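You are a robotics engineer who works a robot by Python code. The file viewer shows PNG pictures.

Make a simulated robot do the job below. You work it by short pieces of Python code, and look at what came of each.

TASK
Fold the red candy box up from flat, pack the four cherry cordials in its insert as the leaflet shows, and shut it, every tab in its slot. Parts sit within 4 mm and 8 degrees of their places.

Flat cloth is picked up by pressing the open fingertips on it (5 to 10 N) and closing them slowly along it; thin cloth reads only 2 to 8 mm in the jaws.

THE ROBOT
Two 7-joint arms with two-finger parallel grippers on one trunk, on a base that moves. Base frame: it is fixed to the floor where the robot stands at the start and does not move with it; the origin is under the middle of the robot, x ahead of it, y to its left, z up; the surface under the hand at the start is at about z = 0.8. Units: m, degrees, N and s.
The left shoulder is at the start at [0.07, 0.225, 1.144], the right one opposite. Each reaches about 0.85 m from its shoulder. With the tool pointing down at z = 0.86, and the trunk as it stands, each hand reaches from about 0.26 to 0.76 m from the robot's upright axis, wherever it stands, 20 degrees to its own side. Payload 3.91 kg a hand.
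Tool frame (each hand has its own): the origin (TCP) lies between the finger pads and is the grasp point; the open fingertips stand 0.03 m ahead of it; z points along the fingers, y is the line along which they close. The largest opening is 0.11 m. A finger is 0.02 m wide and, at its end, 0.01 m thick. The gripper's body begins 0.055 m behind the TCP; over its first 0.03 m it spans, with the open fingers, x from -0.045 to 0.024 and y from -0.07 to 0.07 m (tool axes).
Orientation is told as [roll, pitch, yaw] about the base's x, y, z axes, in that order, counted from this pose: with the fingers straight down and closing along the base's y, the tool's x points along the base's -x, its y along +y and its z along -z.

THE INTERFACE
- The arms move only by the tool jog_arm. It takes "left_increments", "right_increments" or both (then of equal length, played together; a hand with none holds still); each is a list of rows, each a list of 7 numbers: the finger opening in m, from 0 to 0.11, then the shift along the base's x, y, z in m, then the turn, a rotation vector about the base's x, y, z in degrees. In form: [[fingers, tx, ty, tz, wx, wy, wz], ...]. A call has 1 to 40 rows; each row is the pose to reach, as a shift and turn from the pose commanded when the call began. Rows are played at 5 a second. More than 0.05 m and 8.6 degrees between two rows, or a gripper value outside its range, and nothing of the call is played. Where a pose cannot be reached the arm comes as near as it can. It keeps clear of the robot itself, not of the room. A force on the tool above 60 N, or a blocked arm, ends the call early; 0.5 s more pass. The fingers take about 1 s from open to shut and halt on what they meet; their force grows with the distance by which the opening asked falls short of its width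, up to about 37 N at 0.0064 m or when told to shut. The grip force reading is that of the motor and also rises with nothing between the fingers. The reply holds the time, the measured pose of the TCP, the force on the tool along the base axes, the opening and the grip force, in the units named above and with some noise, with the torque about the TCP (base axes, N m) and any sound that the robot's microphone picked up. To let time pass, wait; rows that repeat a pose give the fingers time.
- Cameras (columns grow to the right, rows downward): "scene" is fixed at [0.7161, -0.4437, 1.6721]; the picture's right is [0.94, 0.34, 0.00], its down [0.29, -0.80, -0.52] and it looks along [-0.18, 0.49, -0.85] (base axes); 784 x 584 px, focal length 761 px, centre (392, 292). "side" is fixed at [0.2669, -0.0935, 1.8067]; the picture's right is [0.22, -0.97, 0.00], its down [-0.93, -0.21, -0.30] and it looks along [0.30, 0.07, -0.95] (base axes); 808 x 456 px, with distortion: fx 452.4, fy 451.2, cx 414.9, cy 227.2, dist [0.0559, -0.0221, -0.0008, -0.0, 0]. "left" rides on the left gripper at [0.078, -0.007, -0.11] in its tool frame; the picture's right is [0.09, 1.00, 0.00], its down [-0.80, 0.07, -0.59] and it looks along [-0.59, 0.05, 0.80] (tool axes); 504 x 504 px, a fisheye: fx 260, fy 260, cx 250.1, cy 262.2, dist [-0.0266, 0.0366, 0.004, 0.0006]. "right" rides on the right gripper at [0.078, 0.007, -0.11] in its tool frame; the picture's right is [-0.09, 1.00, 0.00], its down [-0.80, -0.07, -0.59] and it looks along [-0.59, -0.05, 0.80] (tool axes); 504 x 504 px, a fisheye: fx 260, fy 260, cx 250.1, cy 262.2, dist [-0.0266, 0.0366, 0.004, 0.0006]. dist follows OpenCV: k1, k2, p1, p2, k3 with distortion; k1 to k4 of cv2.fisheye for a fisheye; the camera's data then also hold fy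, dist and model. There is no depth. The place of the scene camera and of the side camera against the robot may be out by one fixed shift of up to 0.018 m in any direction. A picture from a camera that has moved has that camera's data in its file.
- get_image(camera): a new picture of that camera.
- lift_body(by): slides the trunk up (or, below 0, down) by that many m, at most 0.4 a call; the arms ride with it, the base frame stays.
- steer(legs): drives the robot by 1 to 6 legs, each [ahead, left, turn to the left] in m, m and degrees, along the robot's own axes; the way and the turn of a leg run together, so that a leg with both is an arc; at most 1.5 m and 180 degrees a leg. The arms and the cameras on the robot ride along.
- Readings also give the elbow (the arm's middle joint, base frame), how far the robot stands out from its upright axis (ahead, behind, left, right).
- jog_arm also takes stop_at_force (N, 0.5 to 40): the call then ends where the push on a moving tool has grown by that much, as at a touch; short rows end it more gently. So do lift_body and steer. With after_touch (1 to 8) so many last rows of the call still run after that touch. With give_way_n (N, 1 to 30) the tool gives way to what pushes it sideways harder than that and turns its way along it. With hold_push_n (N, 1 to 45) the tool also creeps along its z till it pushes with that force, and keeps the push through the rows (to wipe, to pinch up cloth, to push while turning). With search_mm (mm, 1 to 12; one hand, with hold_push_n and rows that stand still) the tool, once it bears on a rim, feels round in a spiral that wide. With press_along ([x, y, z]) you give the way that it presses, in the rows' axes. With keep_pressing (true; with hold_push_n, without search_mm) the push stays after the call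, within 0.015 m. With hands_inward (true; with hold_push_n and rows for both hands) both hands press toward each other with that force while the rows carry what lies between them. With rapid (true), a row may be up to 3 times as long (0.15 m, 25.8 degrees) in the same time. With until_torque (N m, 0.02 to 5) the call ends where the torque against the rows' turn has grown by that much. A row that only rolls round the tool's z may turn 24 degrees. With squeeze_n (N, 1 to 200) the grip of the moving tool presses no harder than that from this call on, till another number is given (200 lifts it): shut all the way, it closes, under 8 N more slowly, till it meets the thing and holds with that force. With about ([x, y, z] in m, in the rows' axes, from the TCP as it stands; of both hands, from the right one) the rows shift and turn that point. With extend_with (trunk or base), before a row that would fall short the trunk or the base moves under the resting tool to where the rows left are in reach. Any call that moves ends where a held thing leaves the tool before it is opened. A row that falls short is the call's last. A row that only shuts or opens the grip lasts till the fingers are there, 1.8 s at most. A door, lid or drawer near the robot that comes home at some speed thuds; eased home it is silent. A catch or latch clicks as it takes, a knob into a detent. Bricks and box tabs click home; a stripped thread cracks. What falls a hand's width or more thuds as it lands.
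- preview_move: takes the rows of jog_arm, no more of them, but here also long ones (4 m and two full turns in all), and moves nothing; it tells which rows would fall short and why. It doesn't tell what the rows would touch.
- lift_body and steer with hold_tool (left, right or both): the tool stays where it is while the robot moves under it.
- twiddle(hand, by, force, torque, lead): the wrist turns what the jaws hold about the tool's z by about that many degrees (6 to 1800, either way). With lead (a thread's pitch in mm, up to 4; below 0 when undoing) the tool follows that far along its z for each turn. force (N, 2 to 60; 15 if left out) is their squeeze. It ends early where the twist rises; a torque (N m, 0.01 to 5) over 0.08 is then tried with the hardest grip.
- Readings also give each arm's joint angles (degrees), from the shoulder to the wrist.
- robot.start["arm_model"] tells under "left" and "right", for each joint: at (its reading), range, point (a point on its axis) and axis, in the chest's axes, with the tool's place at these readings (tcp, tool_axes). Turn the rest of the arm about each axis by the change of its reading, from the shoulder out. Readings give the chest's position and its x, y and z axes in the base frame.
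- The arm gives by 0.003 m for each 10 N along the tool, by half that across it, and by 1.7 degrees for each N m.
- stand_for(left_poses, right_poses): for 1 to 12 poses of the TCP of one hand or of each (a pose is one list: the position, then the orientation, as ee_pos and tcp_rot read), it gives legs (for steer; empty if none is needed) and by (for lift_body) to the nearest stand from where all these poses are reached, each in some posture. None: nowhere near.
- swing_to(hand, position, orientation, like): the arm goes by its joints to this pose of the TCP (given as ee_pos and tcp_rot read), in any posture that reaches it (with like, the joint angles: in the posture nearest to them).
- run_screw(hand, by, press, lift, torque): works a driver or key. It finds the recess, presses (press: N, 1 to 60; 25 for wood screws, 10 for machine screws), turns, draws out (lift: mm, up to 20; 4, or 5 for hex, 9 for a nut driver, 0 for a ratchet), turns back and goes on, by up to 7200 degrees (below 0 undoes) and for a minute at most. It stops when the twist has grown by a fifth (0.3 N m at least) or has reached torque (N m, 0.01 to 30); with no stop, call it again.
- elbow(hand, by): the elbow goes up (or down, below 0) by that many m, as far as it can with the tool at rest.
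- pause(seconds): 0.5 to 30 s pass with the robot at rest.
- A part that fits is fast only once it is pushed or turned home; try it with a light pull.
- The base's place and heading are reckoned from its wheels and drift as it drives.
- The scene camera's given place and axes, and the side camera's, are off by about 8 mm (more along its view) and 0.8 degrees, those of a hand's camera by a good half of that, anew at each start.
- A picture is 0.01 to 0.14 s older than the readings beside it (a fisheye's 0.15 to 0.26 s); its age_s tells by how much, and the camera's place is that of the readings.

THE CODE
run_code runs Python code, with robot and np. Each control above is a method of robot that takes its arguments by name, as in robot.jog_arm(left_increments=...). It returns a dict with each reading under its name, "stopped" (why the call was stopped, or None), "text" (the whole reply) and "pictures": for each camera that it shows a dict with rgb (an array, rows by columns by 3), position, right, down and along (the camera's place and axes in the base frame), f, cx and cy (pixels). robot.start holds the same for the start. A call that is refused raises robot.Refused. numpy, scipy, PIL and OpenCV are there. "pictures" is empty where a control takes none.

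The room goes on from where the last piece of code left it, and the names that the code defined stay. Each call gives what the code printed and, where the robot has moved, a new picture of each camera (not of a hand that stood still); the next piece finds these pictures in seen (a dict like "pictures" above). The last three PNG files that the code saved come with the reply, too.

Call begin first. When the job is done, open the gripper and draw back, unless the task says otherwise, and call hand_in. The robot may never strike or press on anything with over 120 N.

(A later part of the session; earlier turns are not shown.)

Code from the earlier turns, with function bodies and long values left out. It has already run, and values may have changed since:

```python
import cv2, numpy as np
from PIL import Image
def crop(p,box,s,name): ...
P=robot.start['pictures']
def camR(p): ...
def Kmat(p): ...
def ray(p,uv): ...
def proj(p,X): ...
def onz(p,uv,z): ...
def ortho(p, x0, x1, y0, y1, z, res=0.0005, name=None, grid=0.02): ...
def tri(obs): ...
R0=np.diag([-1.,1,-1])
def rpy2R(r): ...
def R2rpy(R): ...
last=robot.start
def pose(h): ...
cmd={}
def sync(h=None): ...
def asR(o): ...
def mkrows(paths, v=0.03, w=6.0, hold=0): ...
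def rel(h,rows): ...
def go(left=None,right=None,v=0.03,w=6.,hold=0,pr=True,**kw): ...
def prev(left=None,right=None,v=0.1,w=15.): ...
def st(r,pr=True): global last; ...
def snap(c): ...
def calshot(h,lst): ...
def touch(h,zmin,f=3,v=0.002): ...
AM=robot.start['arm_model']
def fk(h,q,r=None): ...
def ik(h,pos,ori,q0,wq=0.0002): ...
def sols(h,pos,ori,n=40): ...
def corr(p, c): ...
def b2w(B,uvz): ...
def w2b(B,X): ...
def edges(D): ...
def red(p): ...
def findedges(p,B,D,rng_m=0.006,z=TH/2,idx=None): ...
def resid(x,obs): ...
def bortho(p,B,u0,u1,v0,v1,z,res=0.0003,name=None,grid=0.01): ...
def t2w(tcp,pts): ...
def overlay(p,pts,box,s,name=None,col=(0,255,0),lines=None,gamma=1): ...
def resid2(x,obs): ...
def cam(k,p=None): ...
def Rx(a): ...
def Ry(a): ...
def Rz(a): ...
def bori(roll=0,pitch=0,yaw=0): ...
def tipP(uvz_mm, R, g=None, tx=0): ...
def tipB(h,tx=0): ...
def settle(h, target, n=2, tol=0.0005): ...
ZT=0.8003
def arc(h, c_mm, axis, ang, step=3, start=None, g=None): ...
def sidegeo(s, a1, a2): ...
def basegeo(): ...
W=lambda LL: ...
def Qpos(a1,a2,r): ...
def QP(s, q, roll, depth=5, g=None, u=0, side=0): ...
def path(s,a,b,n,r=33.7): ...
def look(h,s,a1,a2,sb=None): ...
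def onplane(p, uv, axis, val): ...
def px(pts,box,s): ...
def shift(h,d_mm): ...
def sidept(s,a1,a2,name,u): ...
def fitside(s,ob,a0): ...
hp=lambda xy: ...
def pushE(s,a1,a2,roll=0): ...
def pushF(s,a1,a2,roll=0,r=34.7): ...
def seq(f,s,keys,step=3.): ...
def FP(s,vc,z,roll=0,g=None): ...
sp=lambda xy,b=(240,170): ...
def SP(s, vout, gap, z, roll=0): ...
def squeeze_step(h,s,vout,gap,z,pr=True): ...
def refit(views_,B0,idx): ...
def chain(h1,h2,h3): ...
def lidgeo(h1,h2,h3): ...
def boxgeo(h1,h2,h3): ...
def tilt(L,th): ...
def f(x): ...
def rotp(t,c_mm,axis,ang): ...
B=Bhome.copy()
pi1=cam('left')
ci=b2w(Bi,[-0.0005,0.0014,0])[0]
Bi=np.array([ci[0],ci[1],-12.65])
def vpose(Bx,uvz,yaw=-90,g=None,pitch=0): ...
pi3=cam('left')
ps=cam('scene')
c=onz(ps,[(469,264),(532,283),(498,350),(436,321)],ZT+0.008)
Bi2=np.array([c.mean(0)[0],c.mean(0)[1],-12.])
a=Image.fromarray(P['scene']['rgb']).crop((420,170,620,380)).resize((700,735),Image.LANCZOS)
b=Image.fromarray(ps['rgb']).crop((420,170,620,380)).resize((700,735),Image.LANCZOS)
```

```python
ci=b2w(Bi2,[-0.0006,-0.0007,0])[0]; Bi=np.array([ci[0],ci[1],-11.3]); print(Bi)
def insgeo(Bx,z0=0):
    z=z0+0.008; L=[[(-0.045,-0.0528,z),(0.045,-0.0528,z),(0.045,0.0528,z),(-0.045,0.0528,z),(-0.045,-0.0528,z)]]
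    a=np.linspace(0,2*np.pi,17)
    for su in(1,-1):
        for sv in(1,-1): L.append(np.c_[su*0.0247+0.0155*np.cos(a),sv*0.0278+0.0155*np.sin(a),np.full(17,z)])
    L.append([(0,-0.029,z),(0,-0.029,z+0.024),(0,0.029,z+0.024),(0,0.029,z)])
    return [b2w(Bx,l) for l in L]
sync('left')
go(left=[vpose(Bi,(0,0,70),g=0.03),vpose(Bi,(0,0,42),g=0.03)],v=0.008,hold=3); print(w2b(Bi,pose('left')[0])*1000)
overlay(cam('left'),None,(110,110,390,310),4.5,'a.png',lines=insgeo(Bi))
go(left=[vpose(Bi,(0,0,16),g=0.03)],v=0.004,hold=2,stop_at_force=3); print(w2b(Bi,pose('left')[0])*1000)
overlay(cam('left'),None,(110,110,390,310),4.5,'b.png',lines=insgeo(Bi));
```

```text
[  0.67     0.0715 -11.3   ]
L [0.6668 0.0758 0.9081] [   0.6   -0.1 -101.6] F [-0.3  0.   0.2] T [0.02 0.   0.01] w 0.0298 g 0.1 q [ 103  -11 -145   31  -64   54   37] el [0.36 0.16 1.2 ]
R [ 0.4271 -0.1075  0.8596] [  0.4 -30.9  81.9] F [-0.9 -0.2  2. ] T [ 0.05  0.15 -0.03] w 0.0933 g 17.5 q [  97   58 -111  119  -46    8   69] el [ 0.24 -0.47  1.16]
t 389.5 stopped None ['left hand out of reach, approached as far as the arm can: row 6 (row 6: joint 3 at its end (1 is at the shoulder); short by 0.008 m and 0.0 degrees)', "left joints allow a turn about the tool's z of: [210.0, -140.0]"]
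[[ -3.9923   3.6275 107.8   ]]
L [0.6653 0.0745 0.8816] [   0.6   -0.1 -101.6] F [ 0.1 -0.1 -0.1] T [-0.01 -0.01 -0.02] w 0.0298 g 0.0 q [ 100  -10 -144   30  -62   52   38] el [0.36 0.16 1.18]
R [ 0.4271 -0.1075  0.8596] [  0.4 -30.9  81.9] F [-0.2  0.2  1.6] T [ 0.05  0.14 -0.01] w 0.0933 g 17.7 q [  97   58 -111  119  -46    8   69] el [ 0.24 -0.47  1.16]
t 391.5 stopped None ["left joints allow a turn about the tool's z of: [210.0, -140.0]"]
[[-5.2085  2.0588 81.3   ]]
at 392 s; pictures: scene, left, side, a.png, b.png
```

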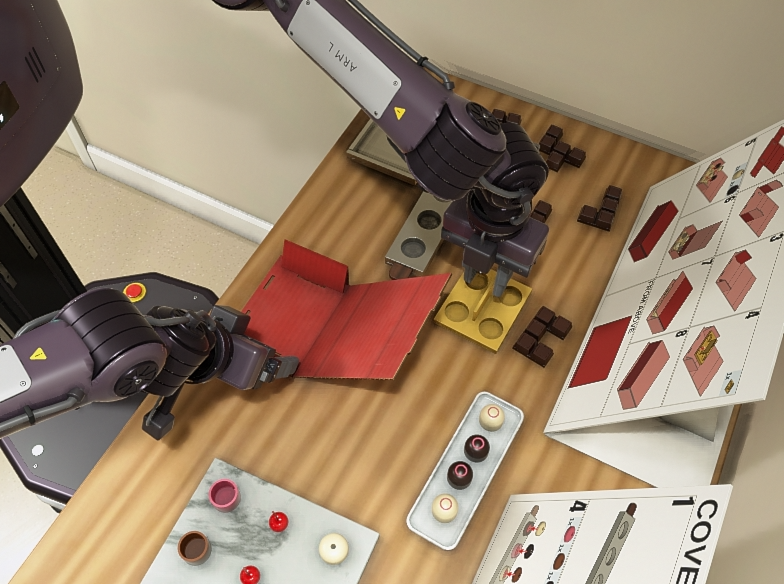

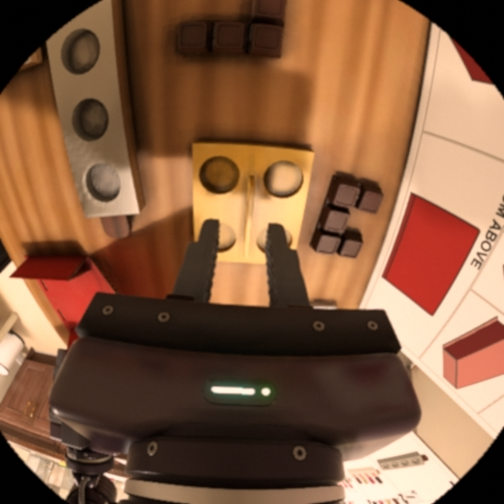

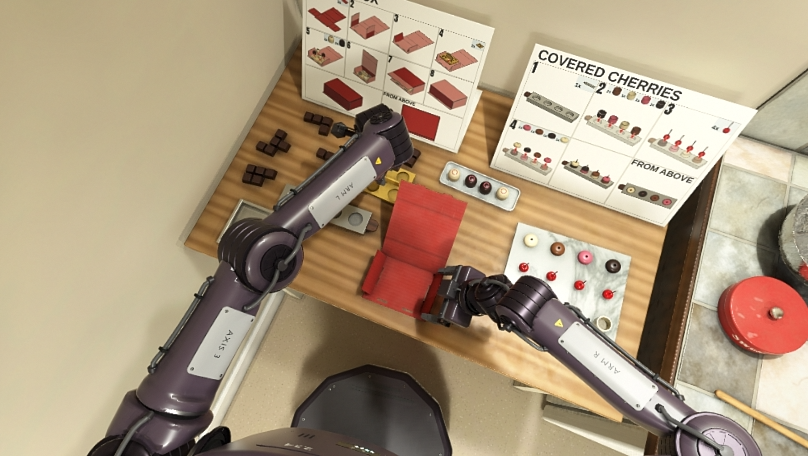

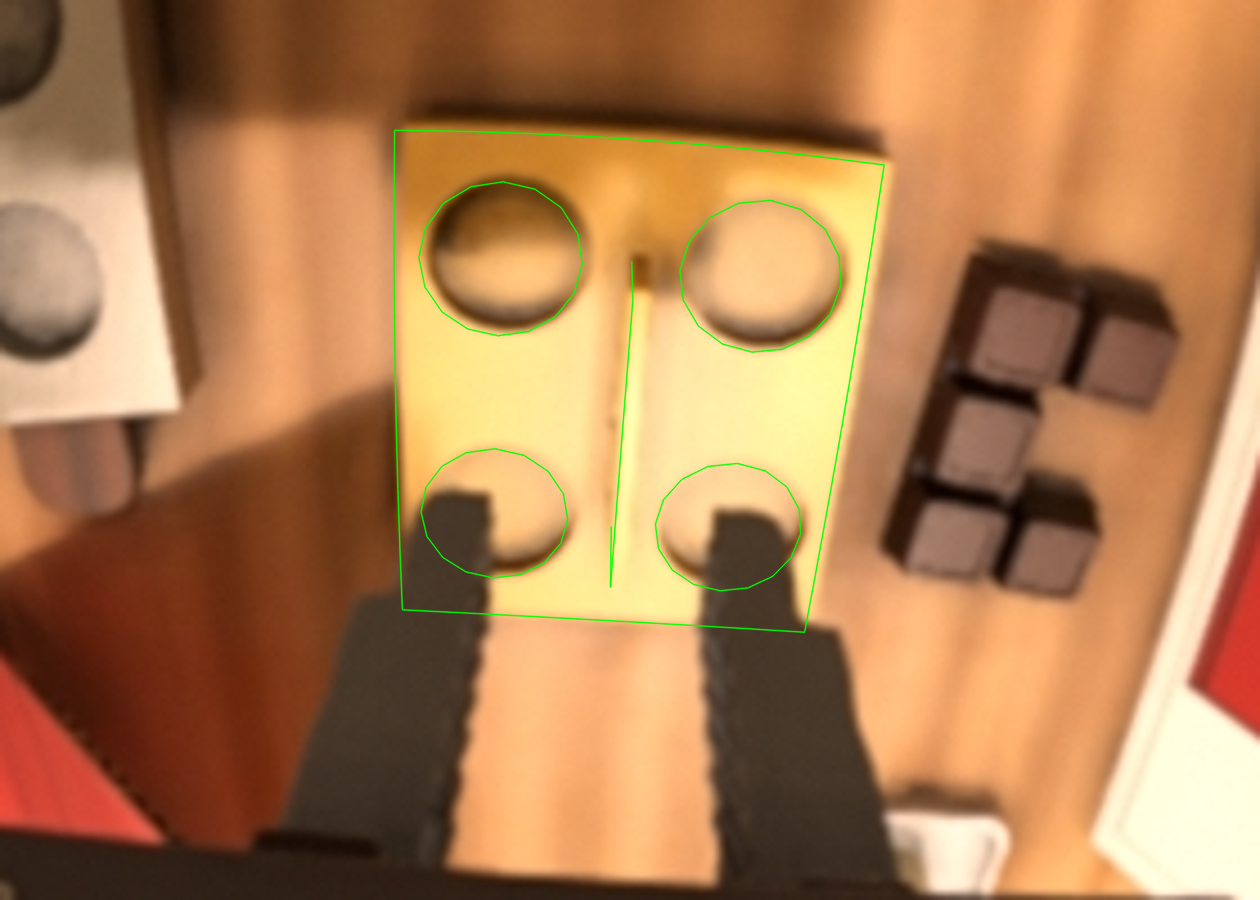

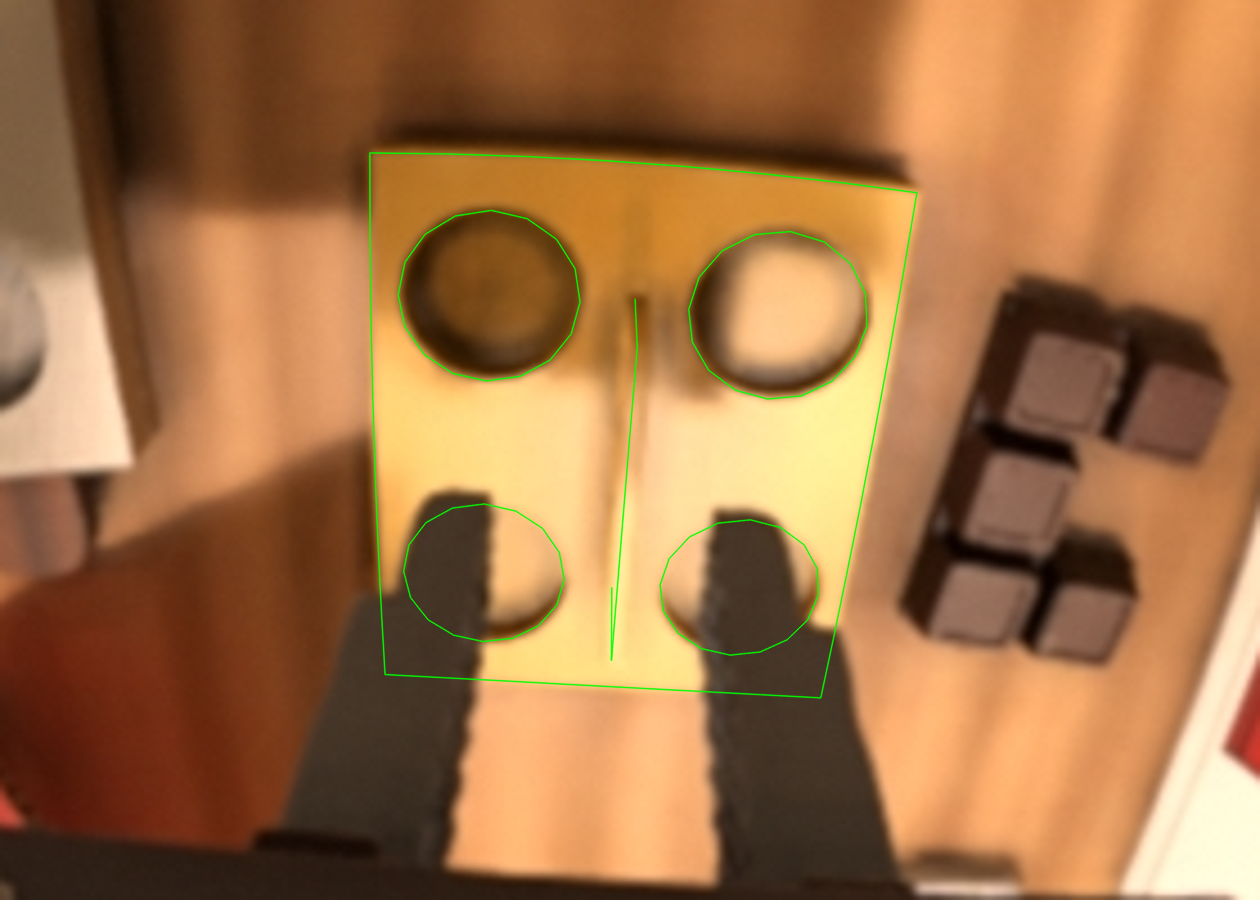

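```python
import inspect
sync('left')
pl=cam('left'); ps=cam('scene'); pd=cam('side')
overlay(pl,None,(0,0,504,504),2,'a.png',lines=insgeo(Bi))
overlay(ps,None,(0,0,784,584),1.5,'b.png',lines=insgeo(Bi))
overlay(pd,None,(200,0,650,400),2.5,'c.png',lines=insgeo(Bi))
print(B,Bi)
prev(left=[vpose(Bi,(0,0,30),g=0.03),vpose(Bi,(0,0,14),g=0.03)])
prev(left=[vpose(Bi,(0,0,30),g=0.03,pitch=-8),vpose(Bi,(0,0,14),g=0.03,pitch=-8)])
```

```text
[ 0.4386 -0.0207 -7.7415] [  0.67     0.0715 -11.3   ]
left hand would fall short: row 1, 2 (row 1: joint 3 at its end (1 is at the shoulder); short by 0.016 m and 1.0 degrees; another posture of the arm reaches the last pose; with extend_with the robot looks for a place from which the rows are in reach)
every row is in reach
at 392 s; pictures: scene, side, a.png, b.png, c.png
```

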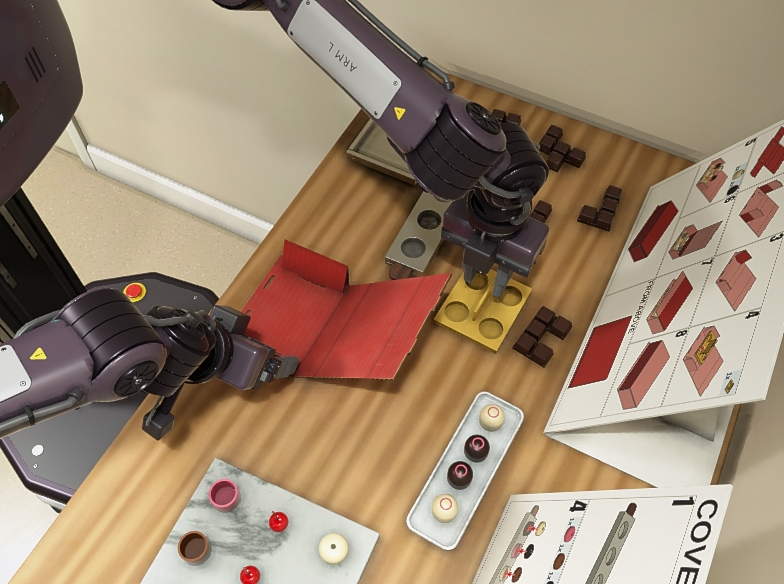

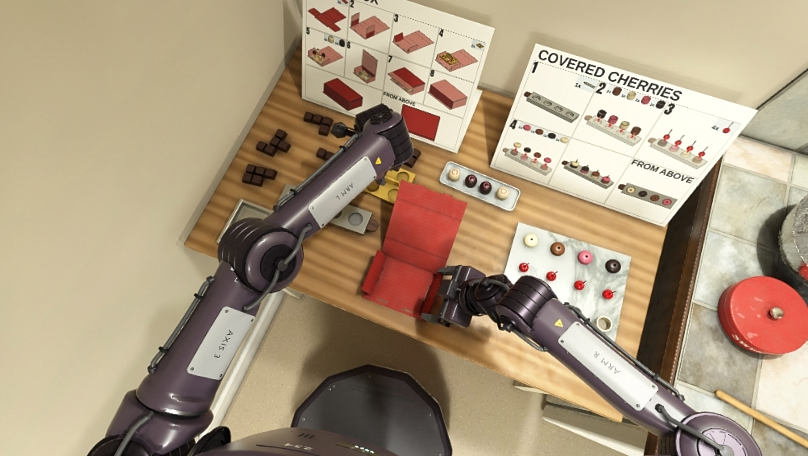

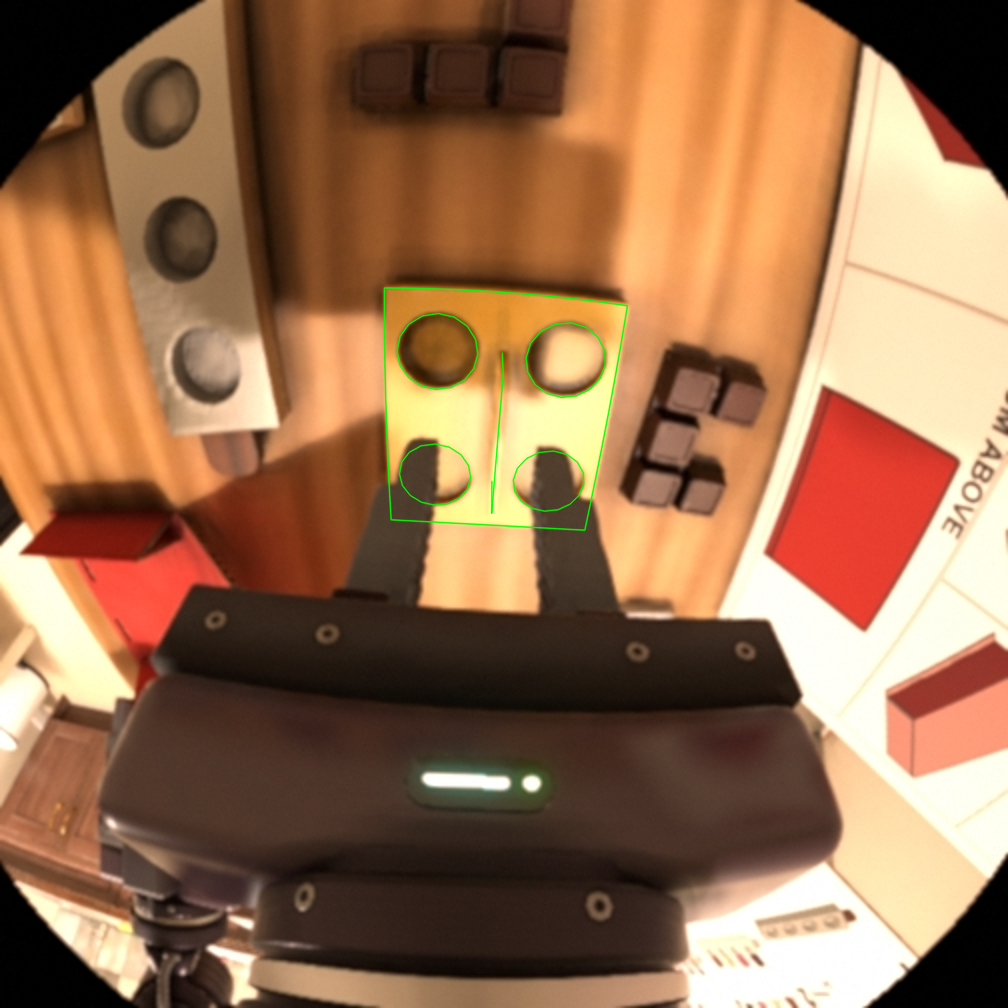

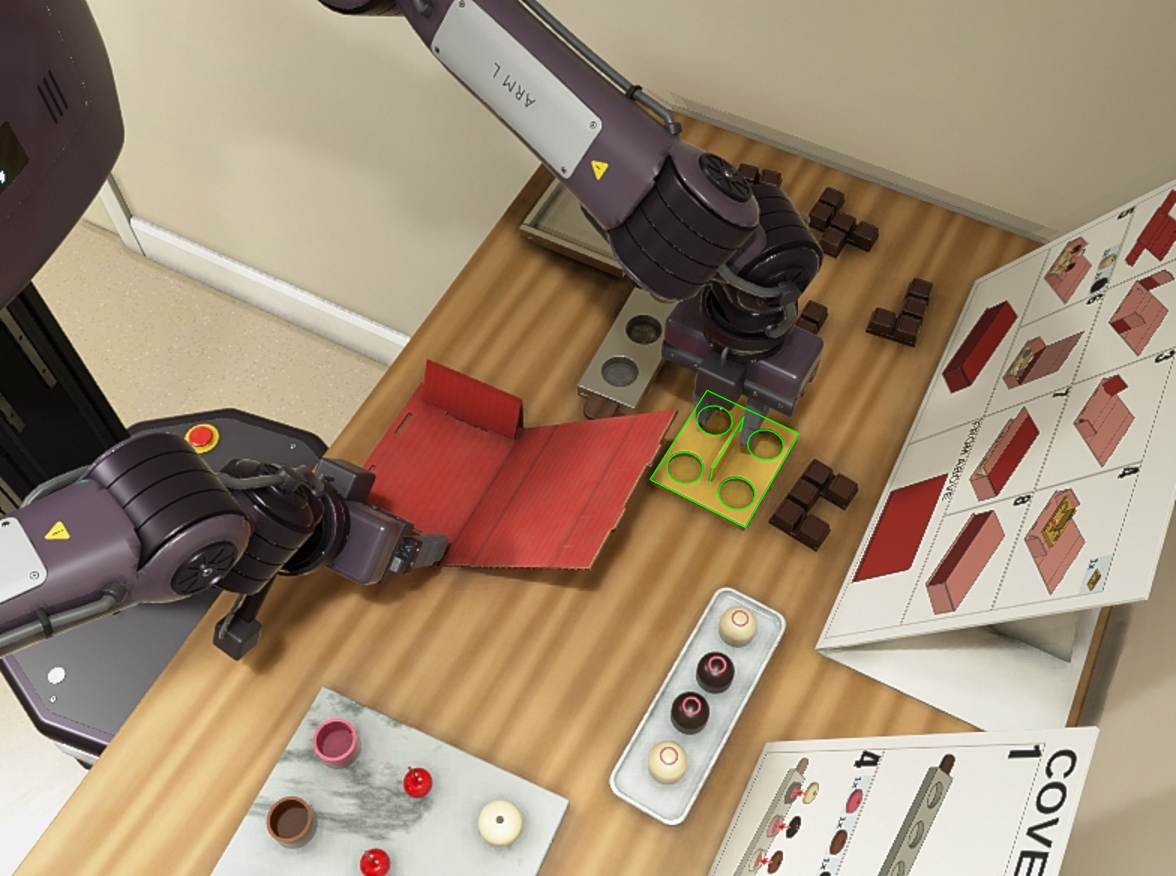

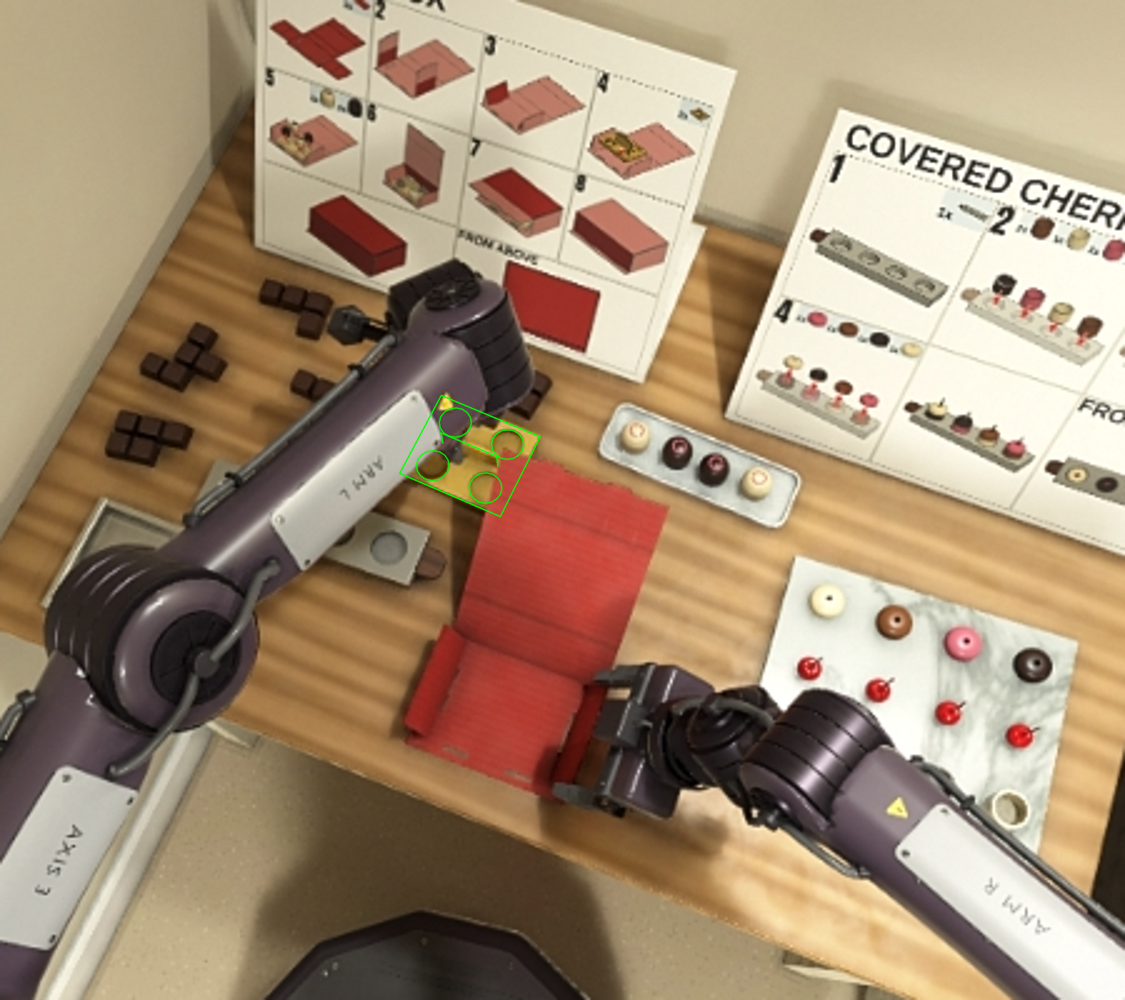

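```python
r=st(robot.elbow(hand='left',by=-0.03)); 
print(r['text'][-300:])
print(cmd['left'][0],pose('left')[0])
sync('left')
prev(left=[vpose(Bi,(0,0,30),g=0.03),vpose(Bi,(0,0,14),g=0.03)])
```

```text
L [0.6658 0.0728 0.8825] [   0.6   -0.2 -101.6] F [-0.2 -0.1  0. ] T [ 0.   -0.01  0.  ] w 0.0298 g 0.0 q [  94  -14 -144   19  -70   53   29] el [0.36 0.14 1.16]
R [ 0.4274 -0.1075  0.8596] [  0.4 -31.1  82. ] F [0.5 0.5 2. ] T [ 0.04  0.15 -0.02] w 0.0933 g 17.7 q [  97   58 -111  119  -46    8   69] el [ 0.25 -0.47  1.17]
t 392.2 stopped None []
 7.5, 69.0]
right_elbow: [0.248, -0.4671, 1.1679]
trunk travel left (down, up): [-0.647, 0.293]
robot x, y, heading: [0.0018, -0.0042, -0.1]
stands out: [0.726, 0.265, 0.29, 0.543]
chest position: [0.0055, -0.0016, 1.1523]
chest axes: [[1.0, 0.0, -0.0047], [0.0, 1.0, 0.0015], [0.0047, -0.0015, 1.0]]
[0.6653 0.0745 0.8816] [0.6658 0.0728 0.8825]
left hand would fall short: row 1, 2 (row 1: joint 3 at its end (1 is at the shoulder); short by 0.016 m and 1.0 degrees; another posture of the arm reaches the last pose; with extend_with the robot looks for a place from which the rows are in reach)
at 392 s; pictures: scene, side
```

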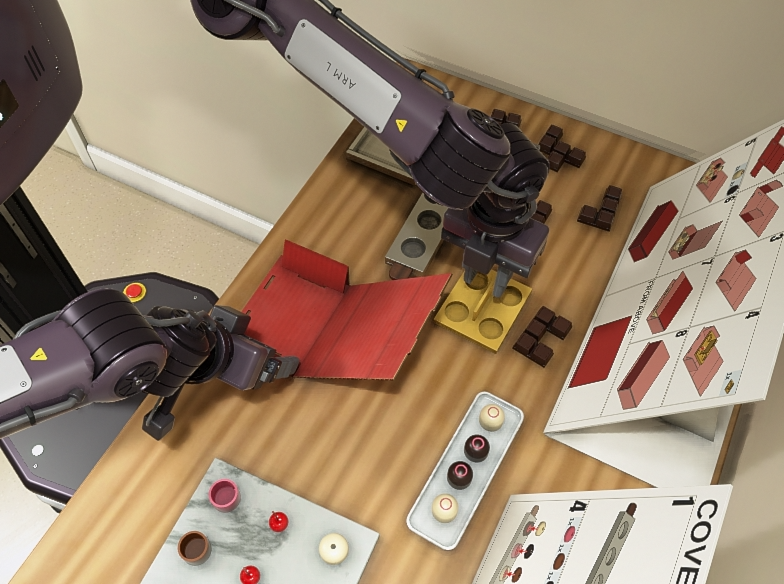

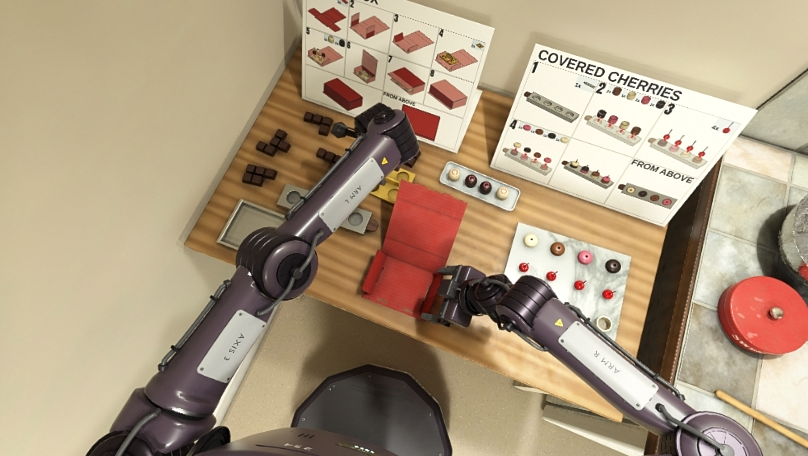

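```python
rng=np.random.default_rng(0)
def sols(h,pos,R,n=40):
    rg=np.array(AM[h]['range']); out=[]
    for i in range(n):
        q0=rg[:,0]+rng.random(7)*(rg[:,1]-rg[:,0])
        q,e=ik(h,pos,R,q0,wq=0.00002)
        if e<0.003: out.append((q,fk(h,q)[2][3]))
    out.sort(key=lambda a:a[0][2])
    return out
p,R,_=vpose(Bi,(0,0,14))
for q,e in sols('left',p,R): print(np.round(q).astype(int),np.round(e,2))
def rpose(Bx,uvz,roll,yaw=-90,g=None):
    R=Rz(Bx[2])@Rx(roll)@Rz(yaw)@R0
    return (b2w(Bx,np.array(uvz)/1000.)[0]-R@np.array([0,0,0.03]),R,g)
for roll in(-20,-10,10):
    print(roll); prev(left=[rpose(Bi,(0,0,30),roll),rpose(Bi,(0,0,14),roll)])
```

```text
[ 78  -8 -14   5 -58 -76 -34] [0.37 0.18 1.11]
[  56  -13  -12   41   21  -98 -105] [0.32 0.15 1.01]
[ 55 -12  -9  43   4 -99 -90] [0.32 0.16 1.  ]
[ 55 -12  -9  43   3 -99 -89] [0.32 0.16 1.  ]
[ 73  -7  -8  14 -57 -83 -35] [0.36 0.18 1.08]
[ 72  -7  -8  15 -57 -84 -35] [0.36 0.18 1.08]
[ 67  -8  -4  22 -53 -89 -40] [0.35 0.18 1.06]
[ 66  -8  -3  24 -51 -91 -41] [0.35 0.18 1.05]
[  79  -20   10    2   57  -74 -140] [0.35 0.13 1.12]
[  79  -20   10    2   57  -74 -140] [0.35 0.13 1.12]
[  79  -20   10    2   57  -74 -140] [0.35 0.13 1.12]
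-20
every row is in reach
-10
every row is in reach
10
left hand would fall short: row 1, 2 (row 1: joint 3 at its end (1 is at the shoulder); short by 0.021 m and 9.0 degrees; another posture of the arm reaches the last pose; with extend_with the robot looks for a place from which the rows are in reach)
at 392 s; pictures: scene, side
```

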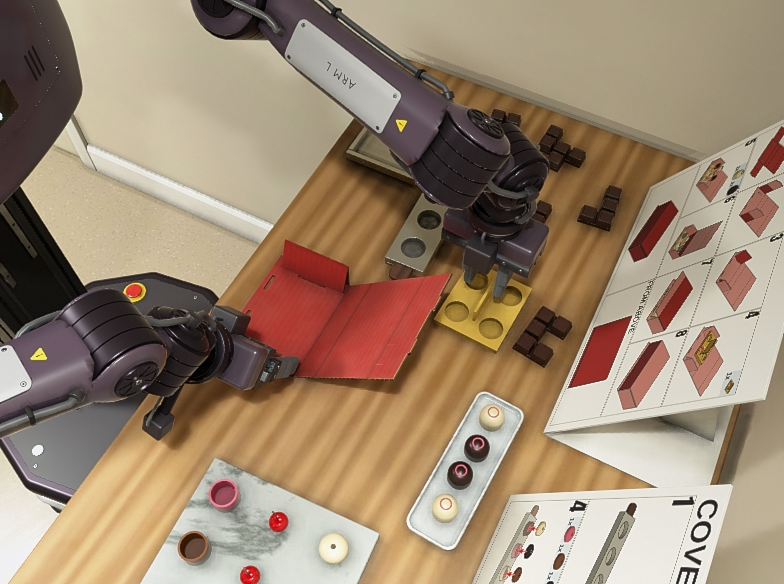

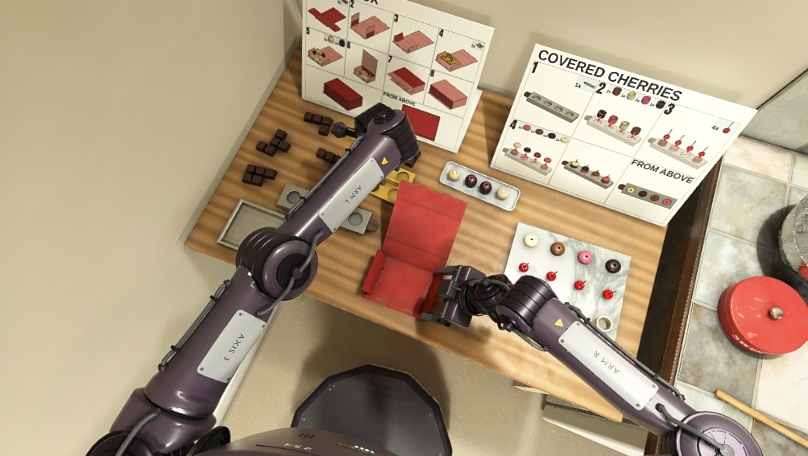

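```python
prev(left=[rpose(Bi,(0,0,50),-15),rpose(Bi,(0,0,15),-15)])
r=go(left=[rpose(Bi,(0,0,50),-15,g=0.03)],v=0.01,w=4,hold=1)
r=go(left=[rpose(Bi,(0,0,15),-15)],v=0.006,hold=2,stop_at_force=5)
def tipIn(h,Bx):
    p,R=pose(h); return np.round(w2b(Bx,p+R@np.array([0,0,0.03]))[0]*1000,1)
print(tipIn('left',Bi))
pl=cam('left'); ps=cam('scene')
overlay(pl,None,(100,100,400,400),3,'a.png',lines=insgeo(Bi))
overlay(ps,None,(380,200,600,400),4,'b.png',lines=insgeo(Bi))
```

```text
every row is in reach
L [0.6741 0.0826 0.878 ] [  -0.1  -14.8 -101.3] F [ 0.  -0.1 -0.3] T [ 0.03 -0.02  0.02] w 0.0298 g 0.0 q [  94   -7 -139   20  -62   60   30] el [0.37 0.17 1.16]
R [ 0.4273 -0.1074  0.8597] [  0.3 -31.   81.9] F [0.8 0.4 1.8] T [ 0.04  0.12 -0.05] w 0.0933 g 17.6 q [  97   58 -111  119  -46    8   69] el [ 0.25 -0.47  1.17]
t 393.5 stopped None ["left joints allow a turn about the tool's z of: [220.0, -140.0]"]
L [0.6721 0.0817 0.8434] [  -0.2  -14.7 -101.3] F [ 0.2 -0.   0.3] T [ 0.01 -0.03 -0.01] w 0.0298 g 0.0 q [  92   -6 -140   22  -56   58   35] el [0.37 0.18 1.14]
R [ 0.4272 -0.1075  0.8596] [  0.3 -31.   81.9] F [0.1 0.  2.6] T [0.07 0.15 0.01] w 0.0933 g 17.7 q [  97   58 -111  119  -46    8   69] el [ 0.25 -0.47  1.16]
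t 395.5 stopped None ["left joints allow a turn about the tool's z of: [220.0, -140.0]"]
[-0.1  2.8 14.1]
at 396 s; pictures: scene, left, side, a.png, b.png
```

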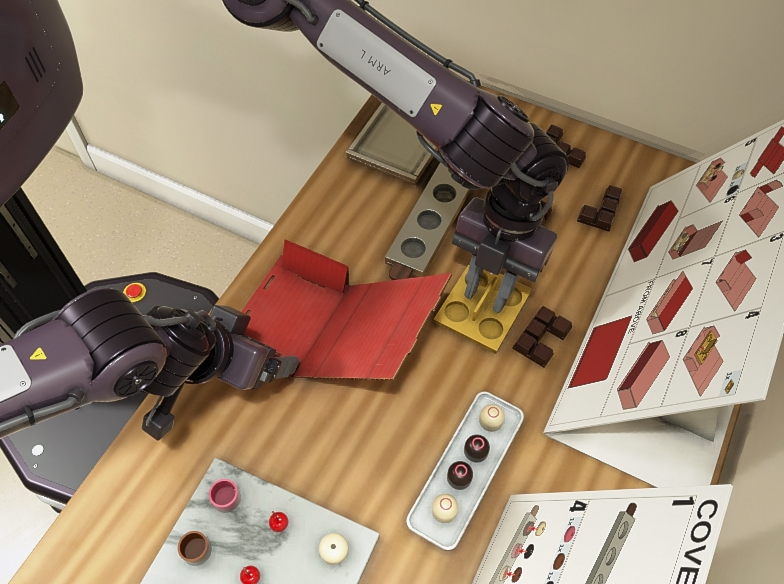

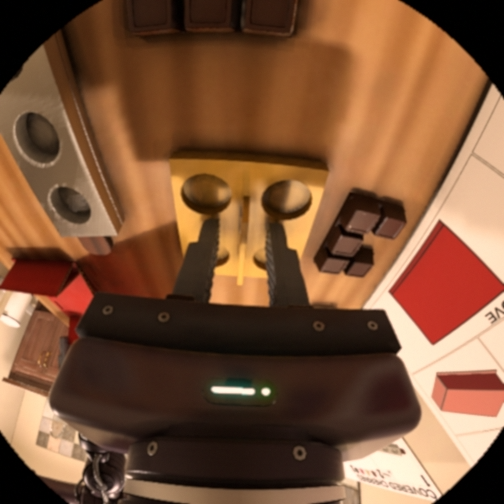

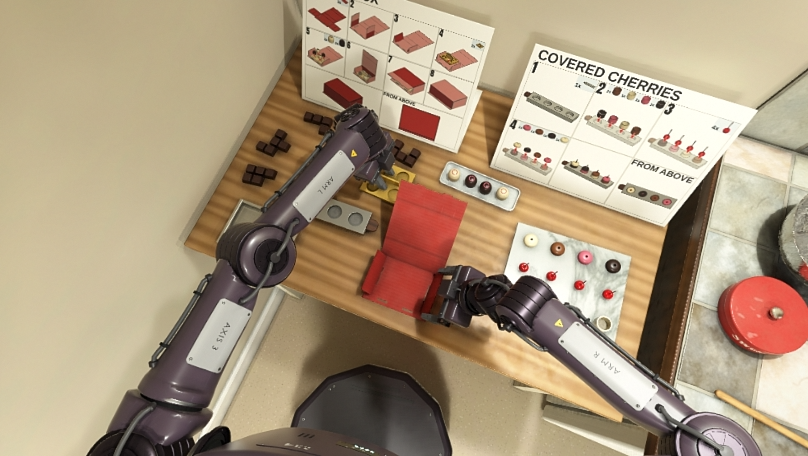

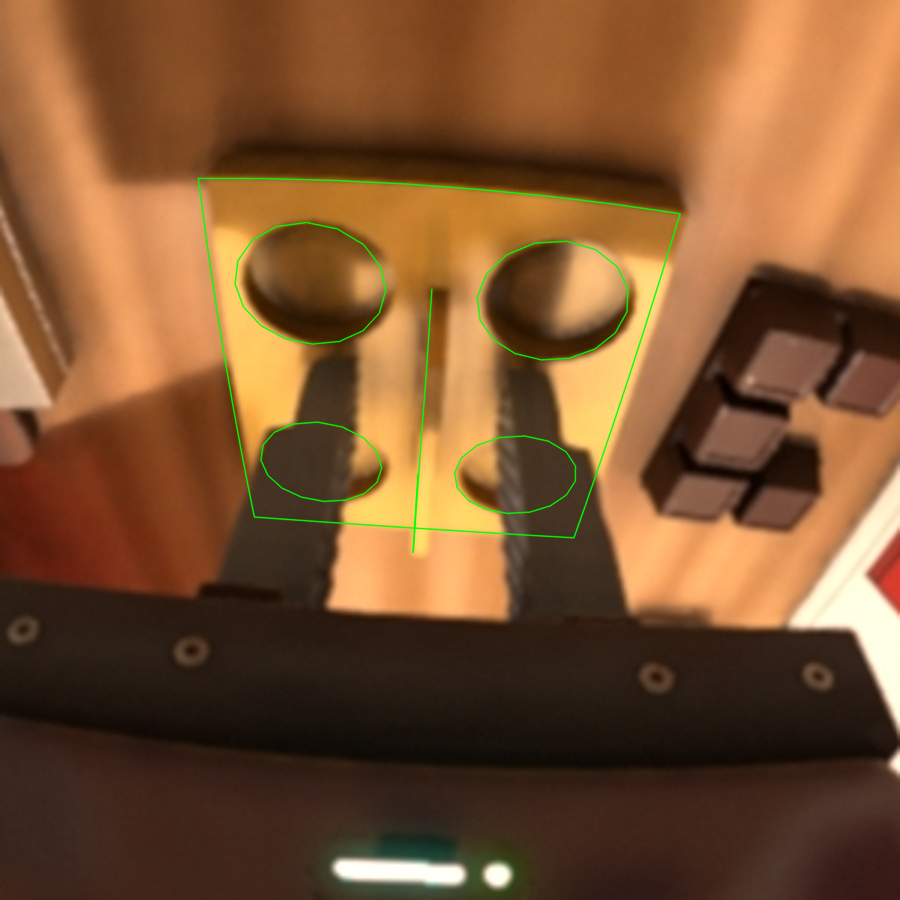

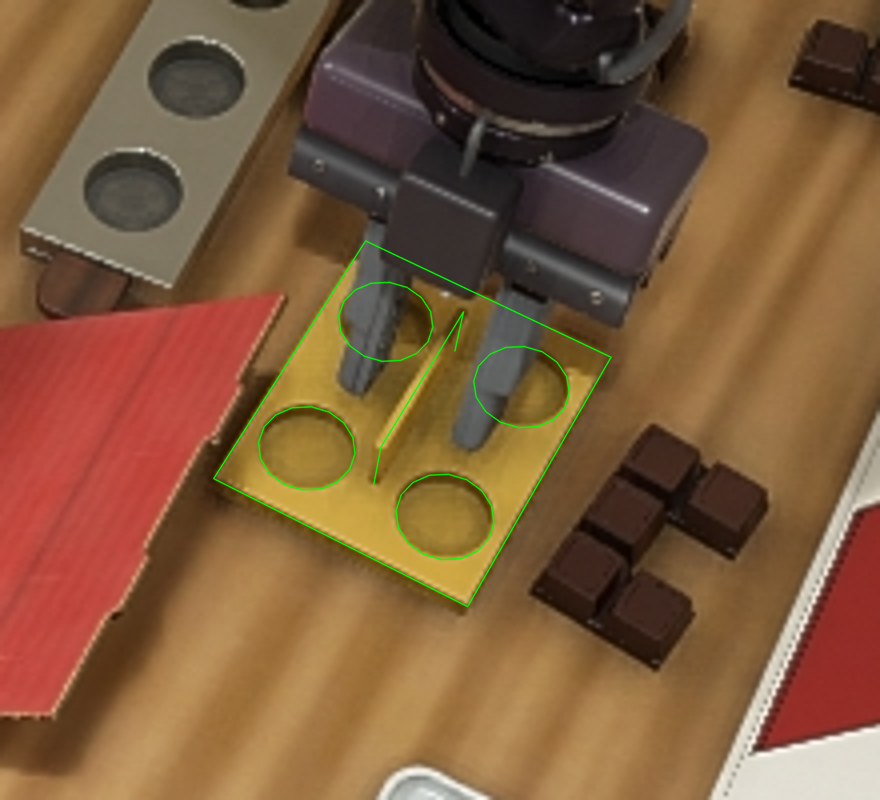

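```python
r=go(left=[(None,None,0.008)],hold=2,squeeze_n=20,pr=False)
r=go(left=[(None,None,0.0)],hold=5,squeeze_n=20)
print(tipIn('left',Bi))
pl=cam('left'); ps=cam('scene')
overlay(pl,None,(100,100,400,400),3,'a.png',lines=insgeo(Bi))
overlay(ps,None,(380,200,600,400),4,'b.png',lines=insgeo(Bi))
Tg=pose('left'); Cg=(cmd['left'][0].copy(),cmd['left'][1].copy())
print(Tg[0]-Cg[0])
print(w2b(B,b2w(Bi,[(-0.045,-0.0528,0),(0.045,-0.0528,0),(0.045,0.0528,0),(-0.045,0.0528,0)]))*1000)
```

```text
L [0.6715 0.08   0.8441] [  -0.1  -14.8 -101.3] F [-0.  -0.1  0. ] T [-0.03  0.01 -0.02] w 0.0034 g 17.0 q [  92   -6 -138   22  -56   58   34] el [0.37 0.18 1.14]
R [ 0.4272 -0.1075  0.8596] [  0.3 -31.   81.9] F [-0.1  0.1  2.3] T [0.06 0.15 0.  ] w 0.0933 g 17.4 q [  97   58 -111  119  -46    8   69] el [ 0.25 -0.47  1.16]
t 400.2 stopped None ["left joints allow a turn about the tool's z of: [220.0, -140.0]"]
[-0.3  1.  14.8]
[-0.      0.0009 -0.0002]
[[168.655   72.5321   0.    ]
 [258.4815  66.946    0.    ]
 [265.0358 172.3424   0.    ]
 [175.2093 177.9284   0.    ]]
at 400 s; pictures: scene, left, side, a.png, b.png
```

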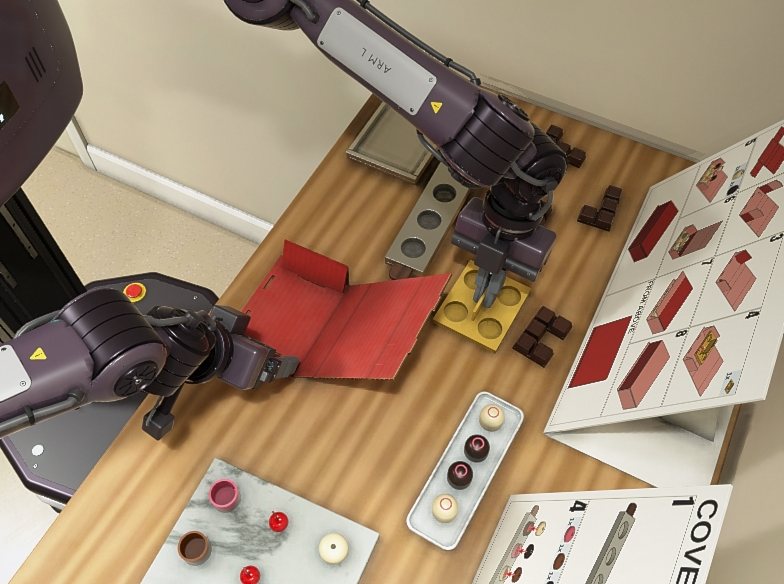

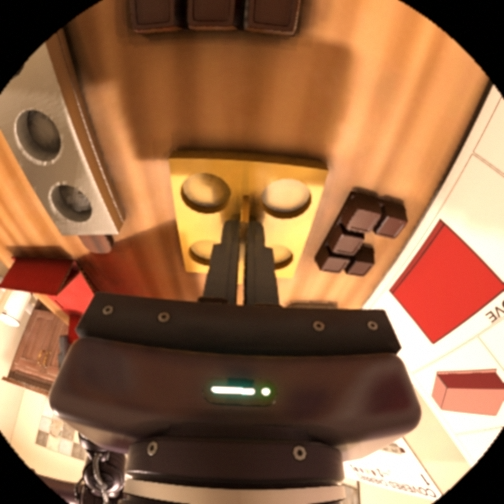

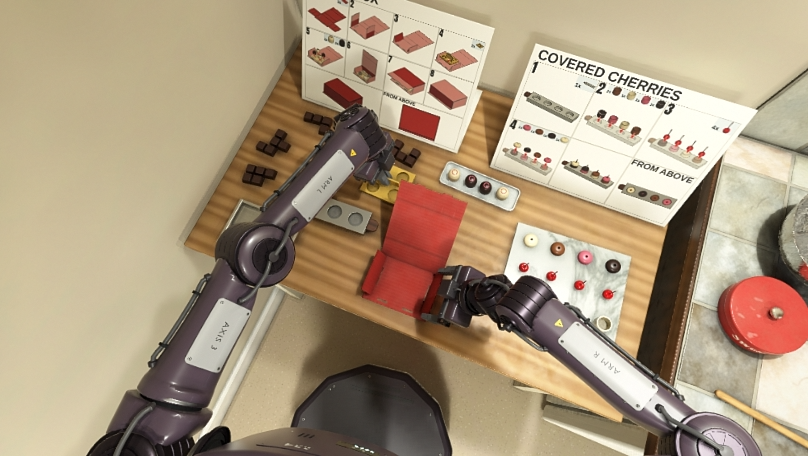

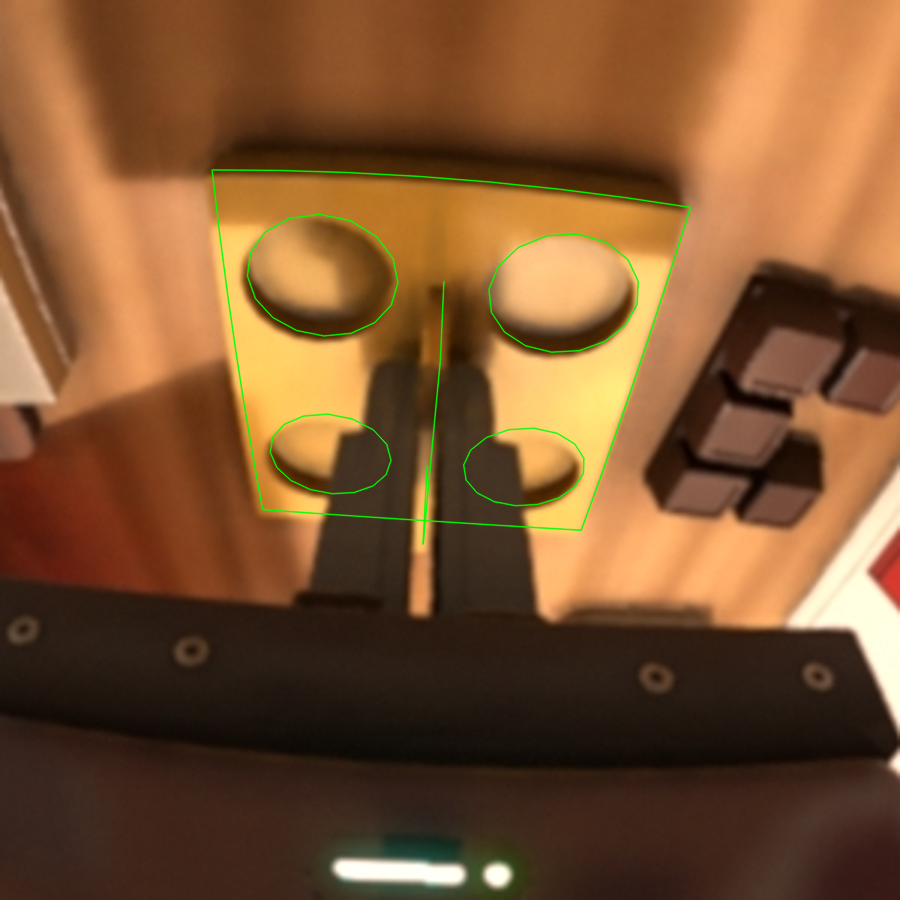

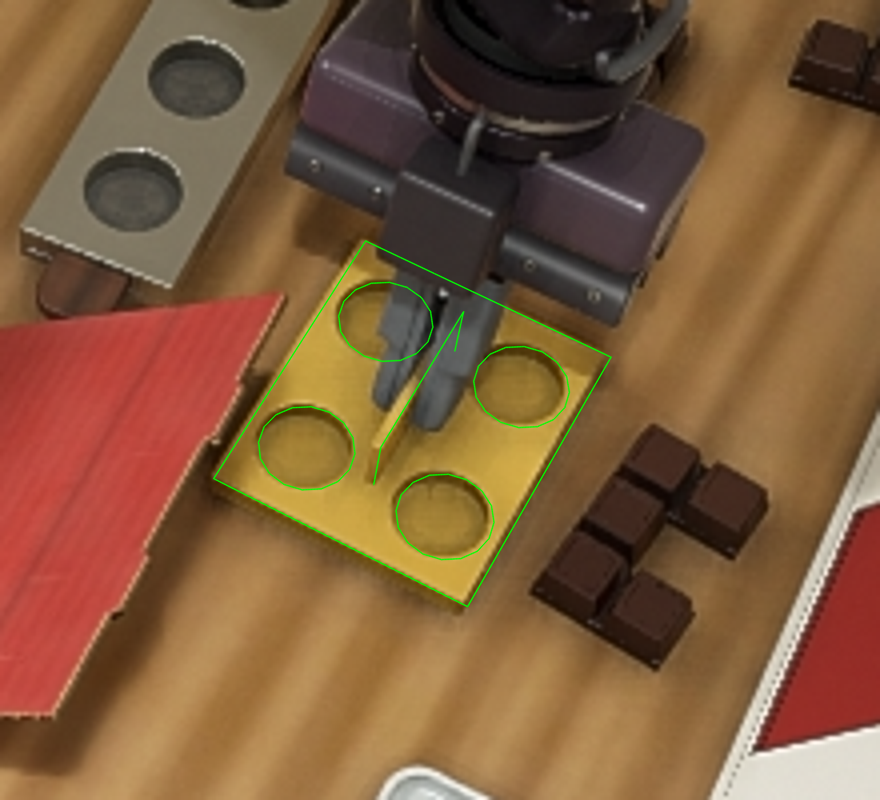

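```python
def insP(u,v,z,yaw=None):
    c=b2w(B,np.array([u,v,0])/1000.)[0]
    return rpose([c[0],c[1],B[2] if yaw is None else yaw],(0,0,15+z),-15)
path=[insP(217,124,20,Bi[2]),insP(205,160,65,Bi[2]),insP(80,150,70),insP(-10,120,70),insP(-10,0,70)]
prev(left=path)
r=go(left=path[:2],v=0.012,hold=1)
pl=cam('left'); crop(pl,(100,100,400,400),3,'a.png')
```

```text
every row is in reach
L [0.6655 0.1201 0.9084] [  -0.1  -14.8 -101.3] F [-0.6 -1.   0.2] T [ 0.02 -0.02  0.  ] w 0.0034 g 17.3 q [ 101    3 -132   33  -66   55   27] el [0.37 0.22 1.2 ]
R [ 0.4272 -0.1074  0.8596] [  0.3 -31.   82. ] F [-0.3 -0.4  1.9] T [ 0.02  0.16 -0.03] w 0.0933 g 17.4 q [  97   58 -111  119  -46    8   69] el [ 0.25 -0.47  1.16]
t 402.6 stopped None ["left joints allow a turn about the tool's z of: [220.0, -160.0]"]
at 403 s; pictures: scene, left, side, a.png
```

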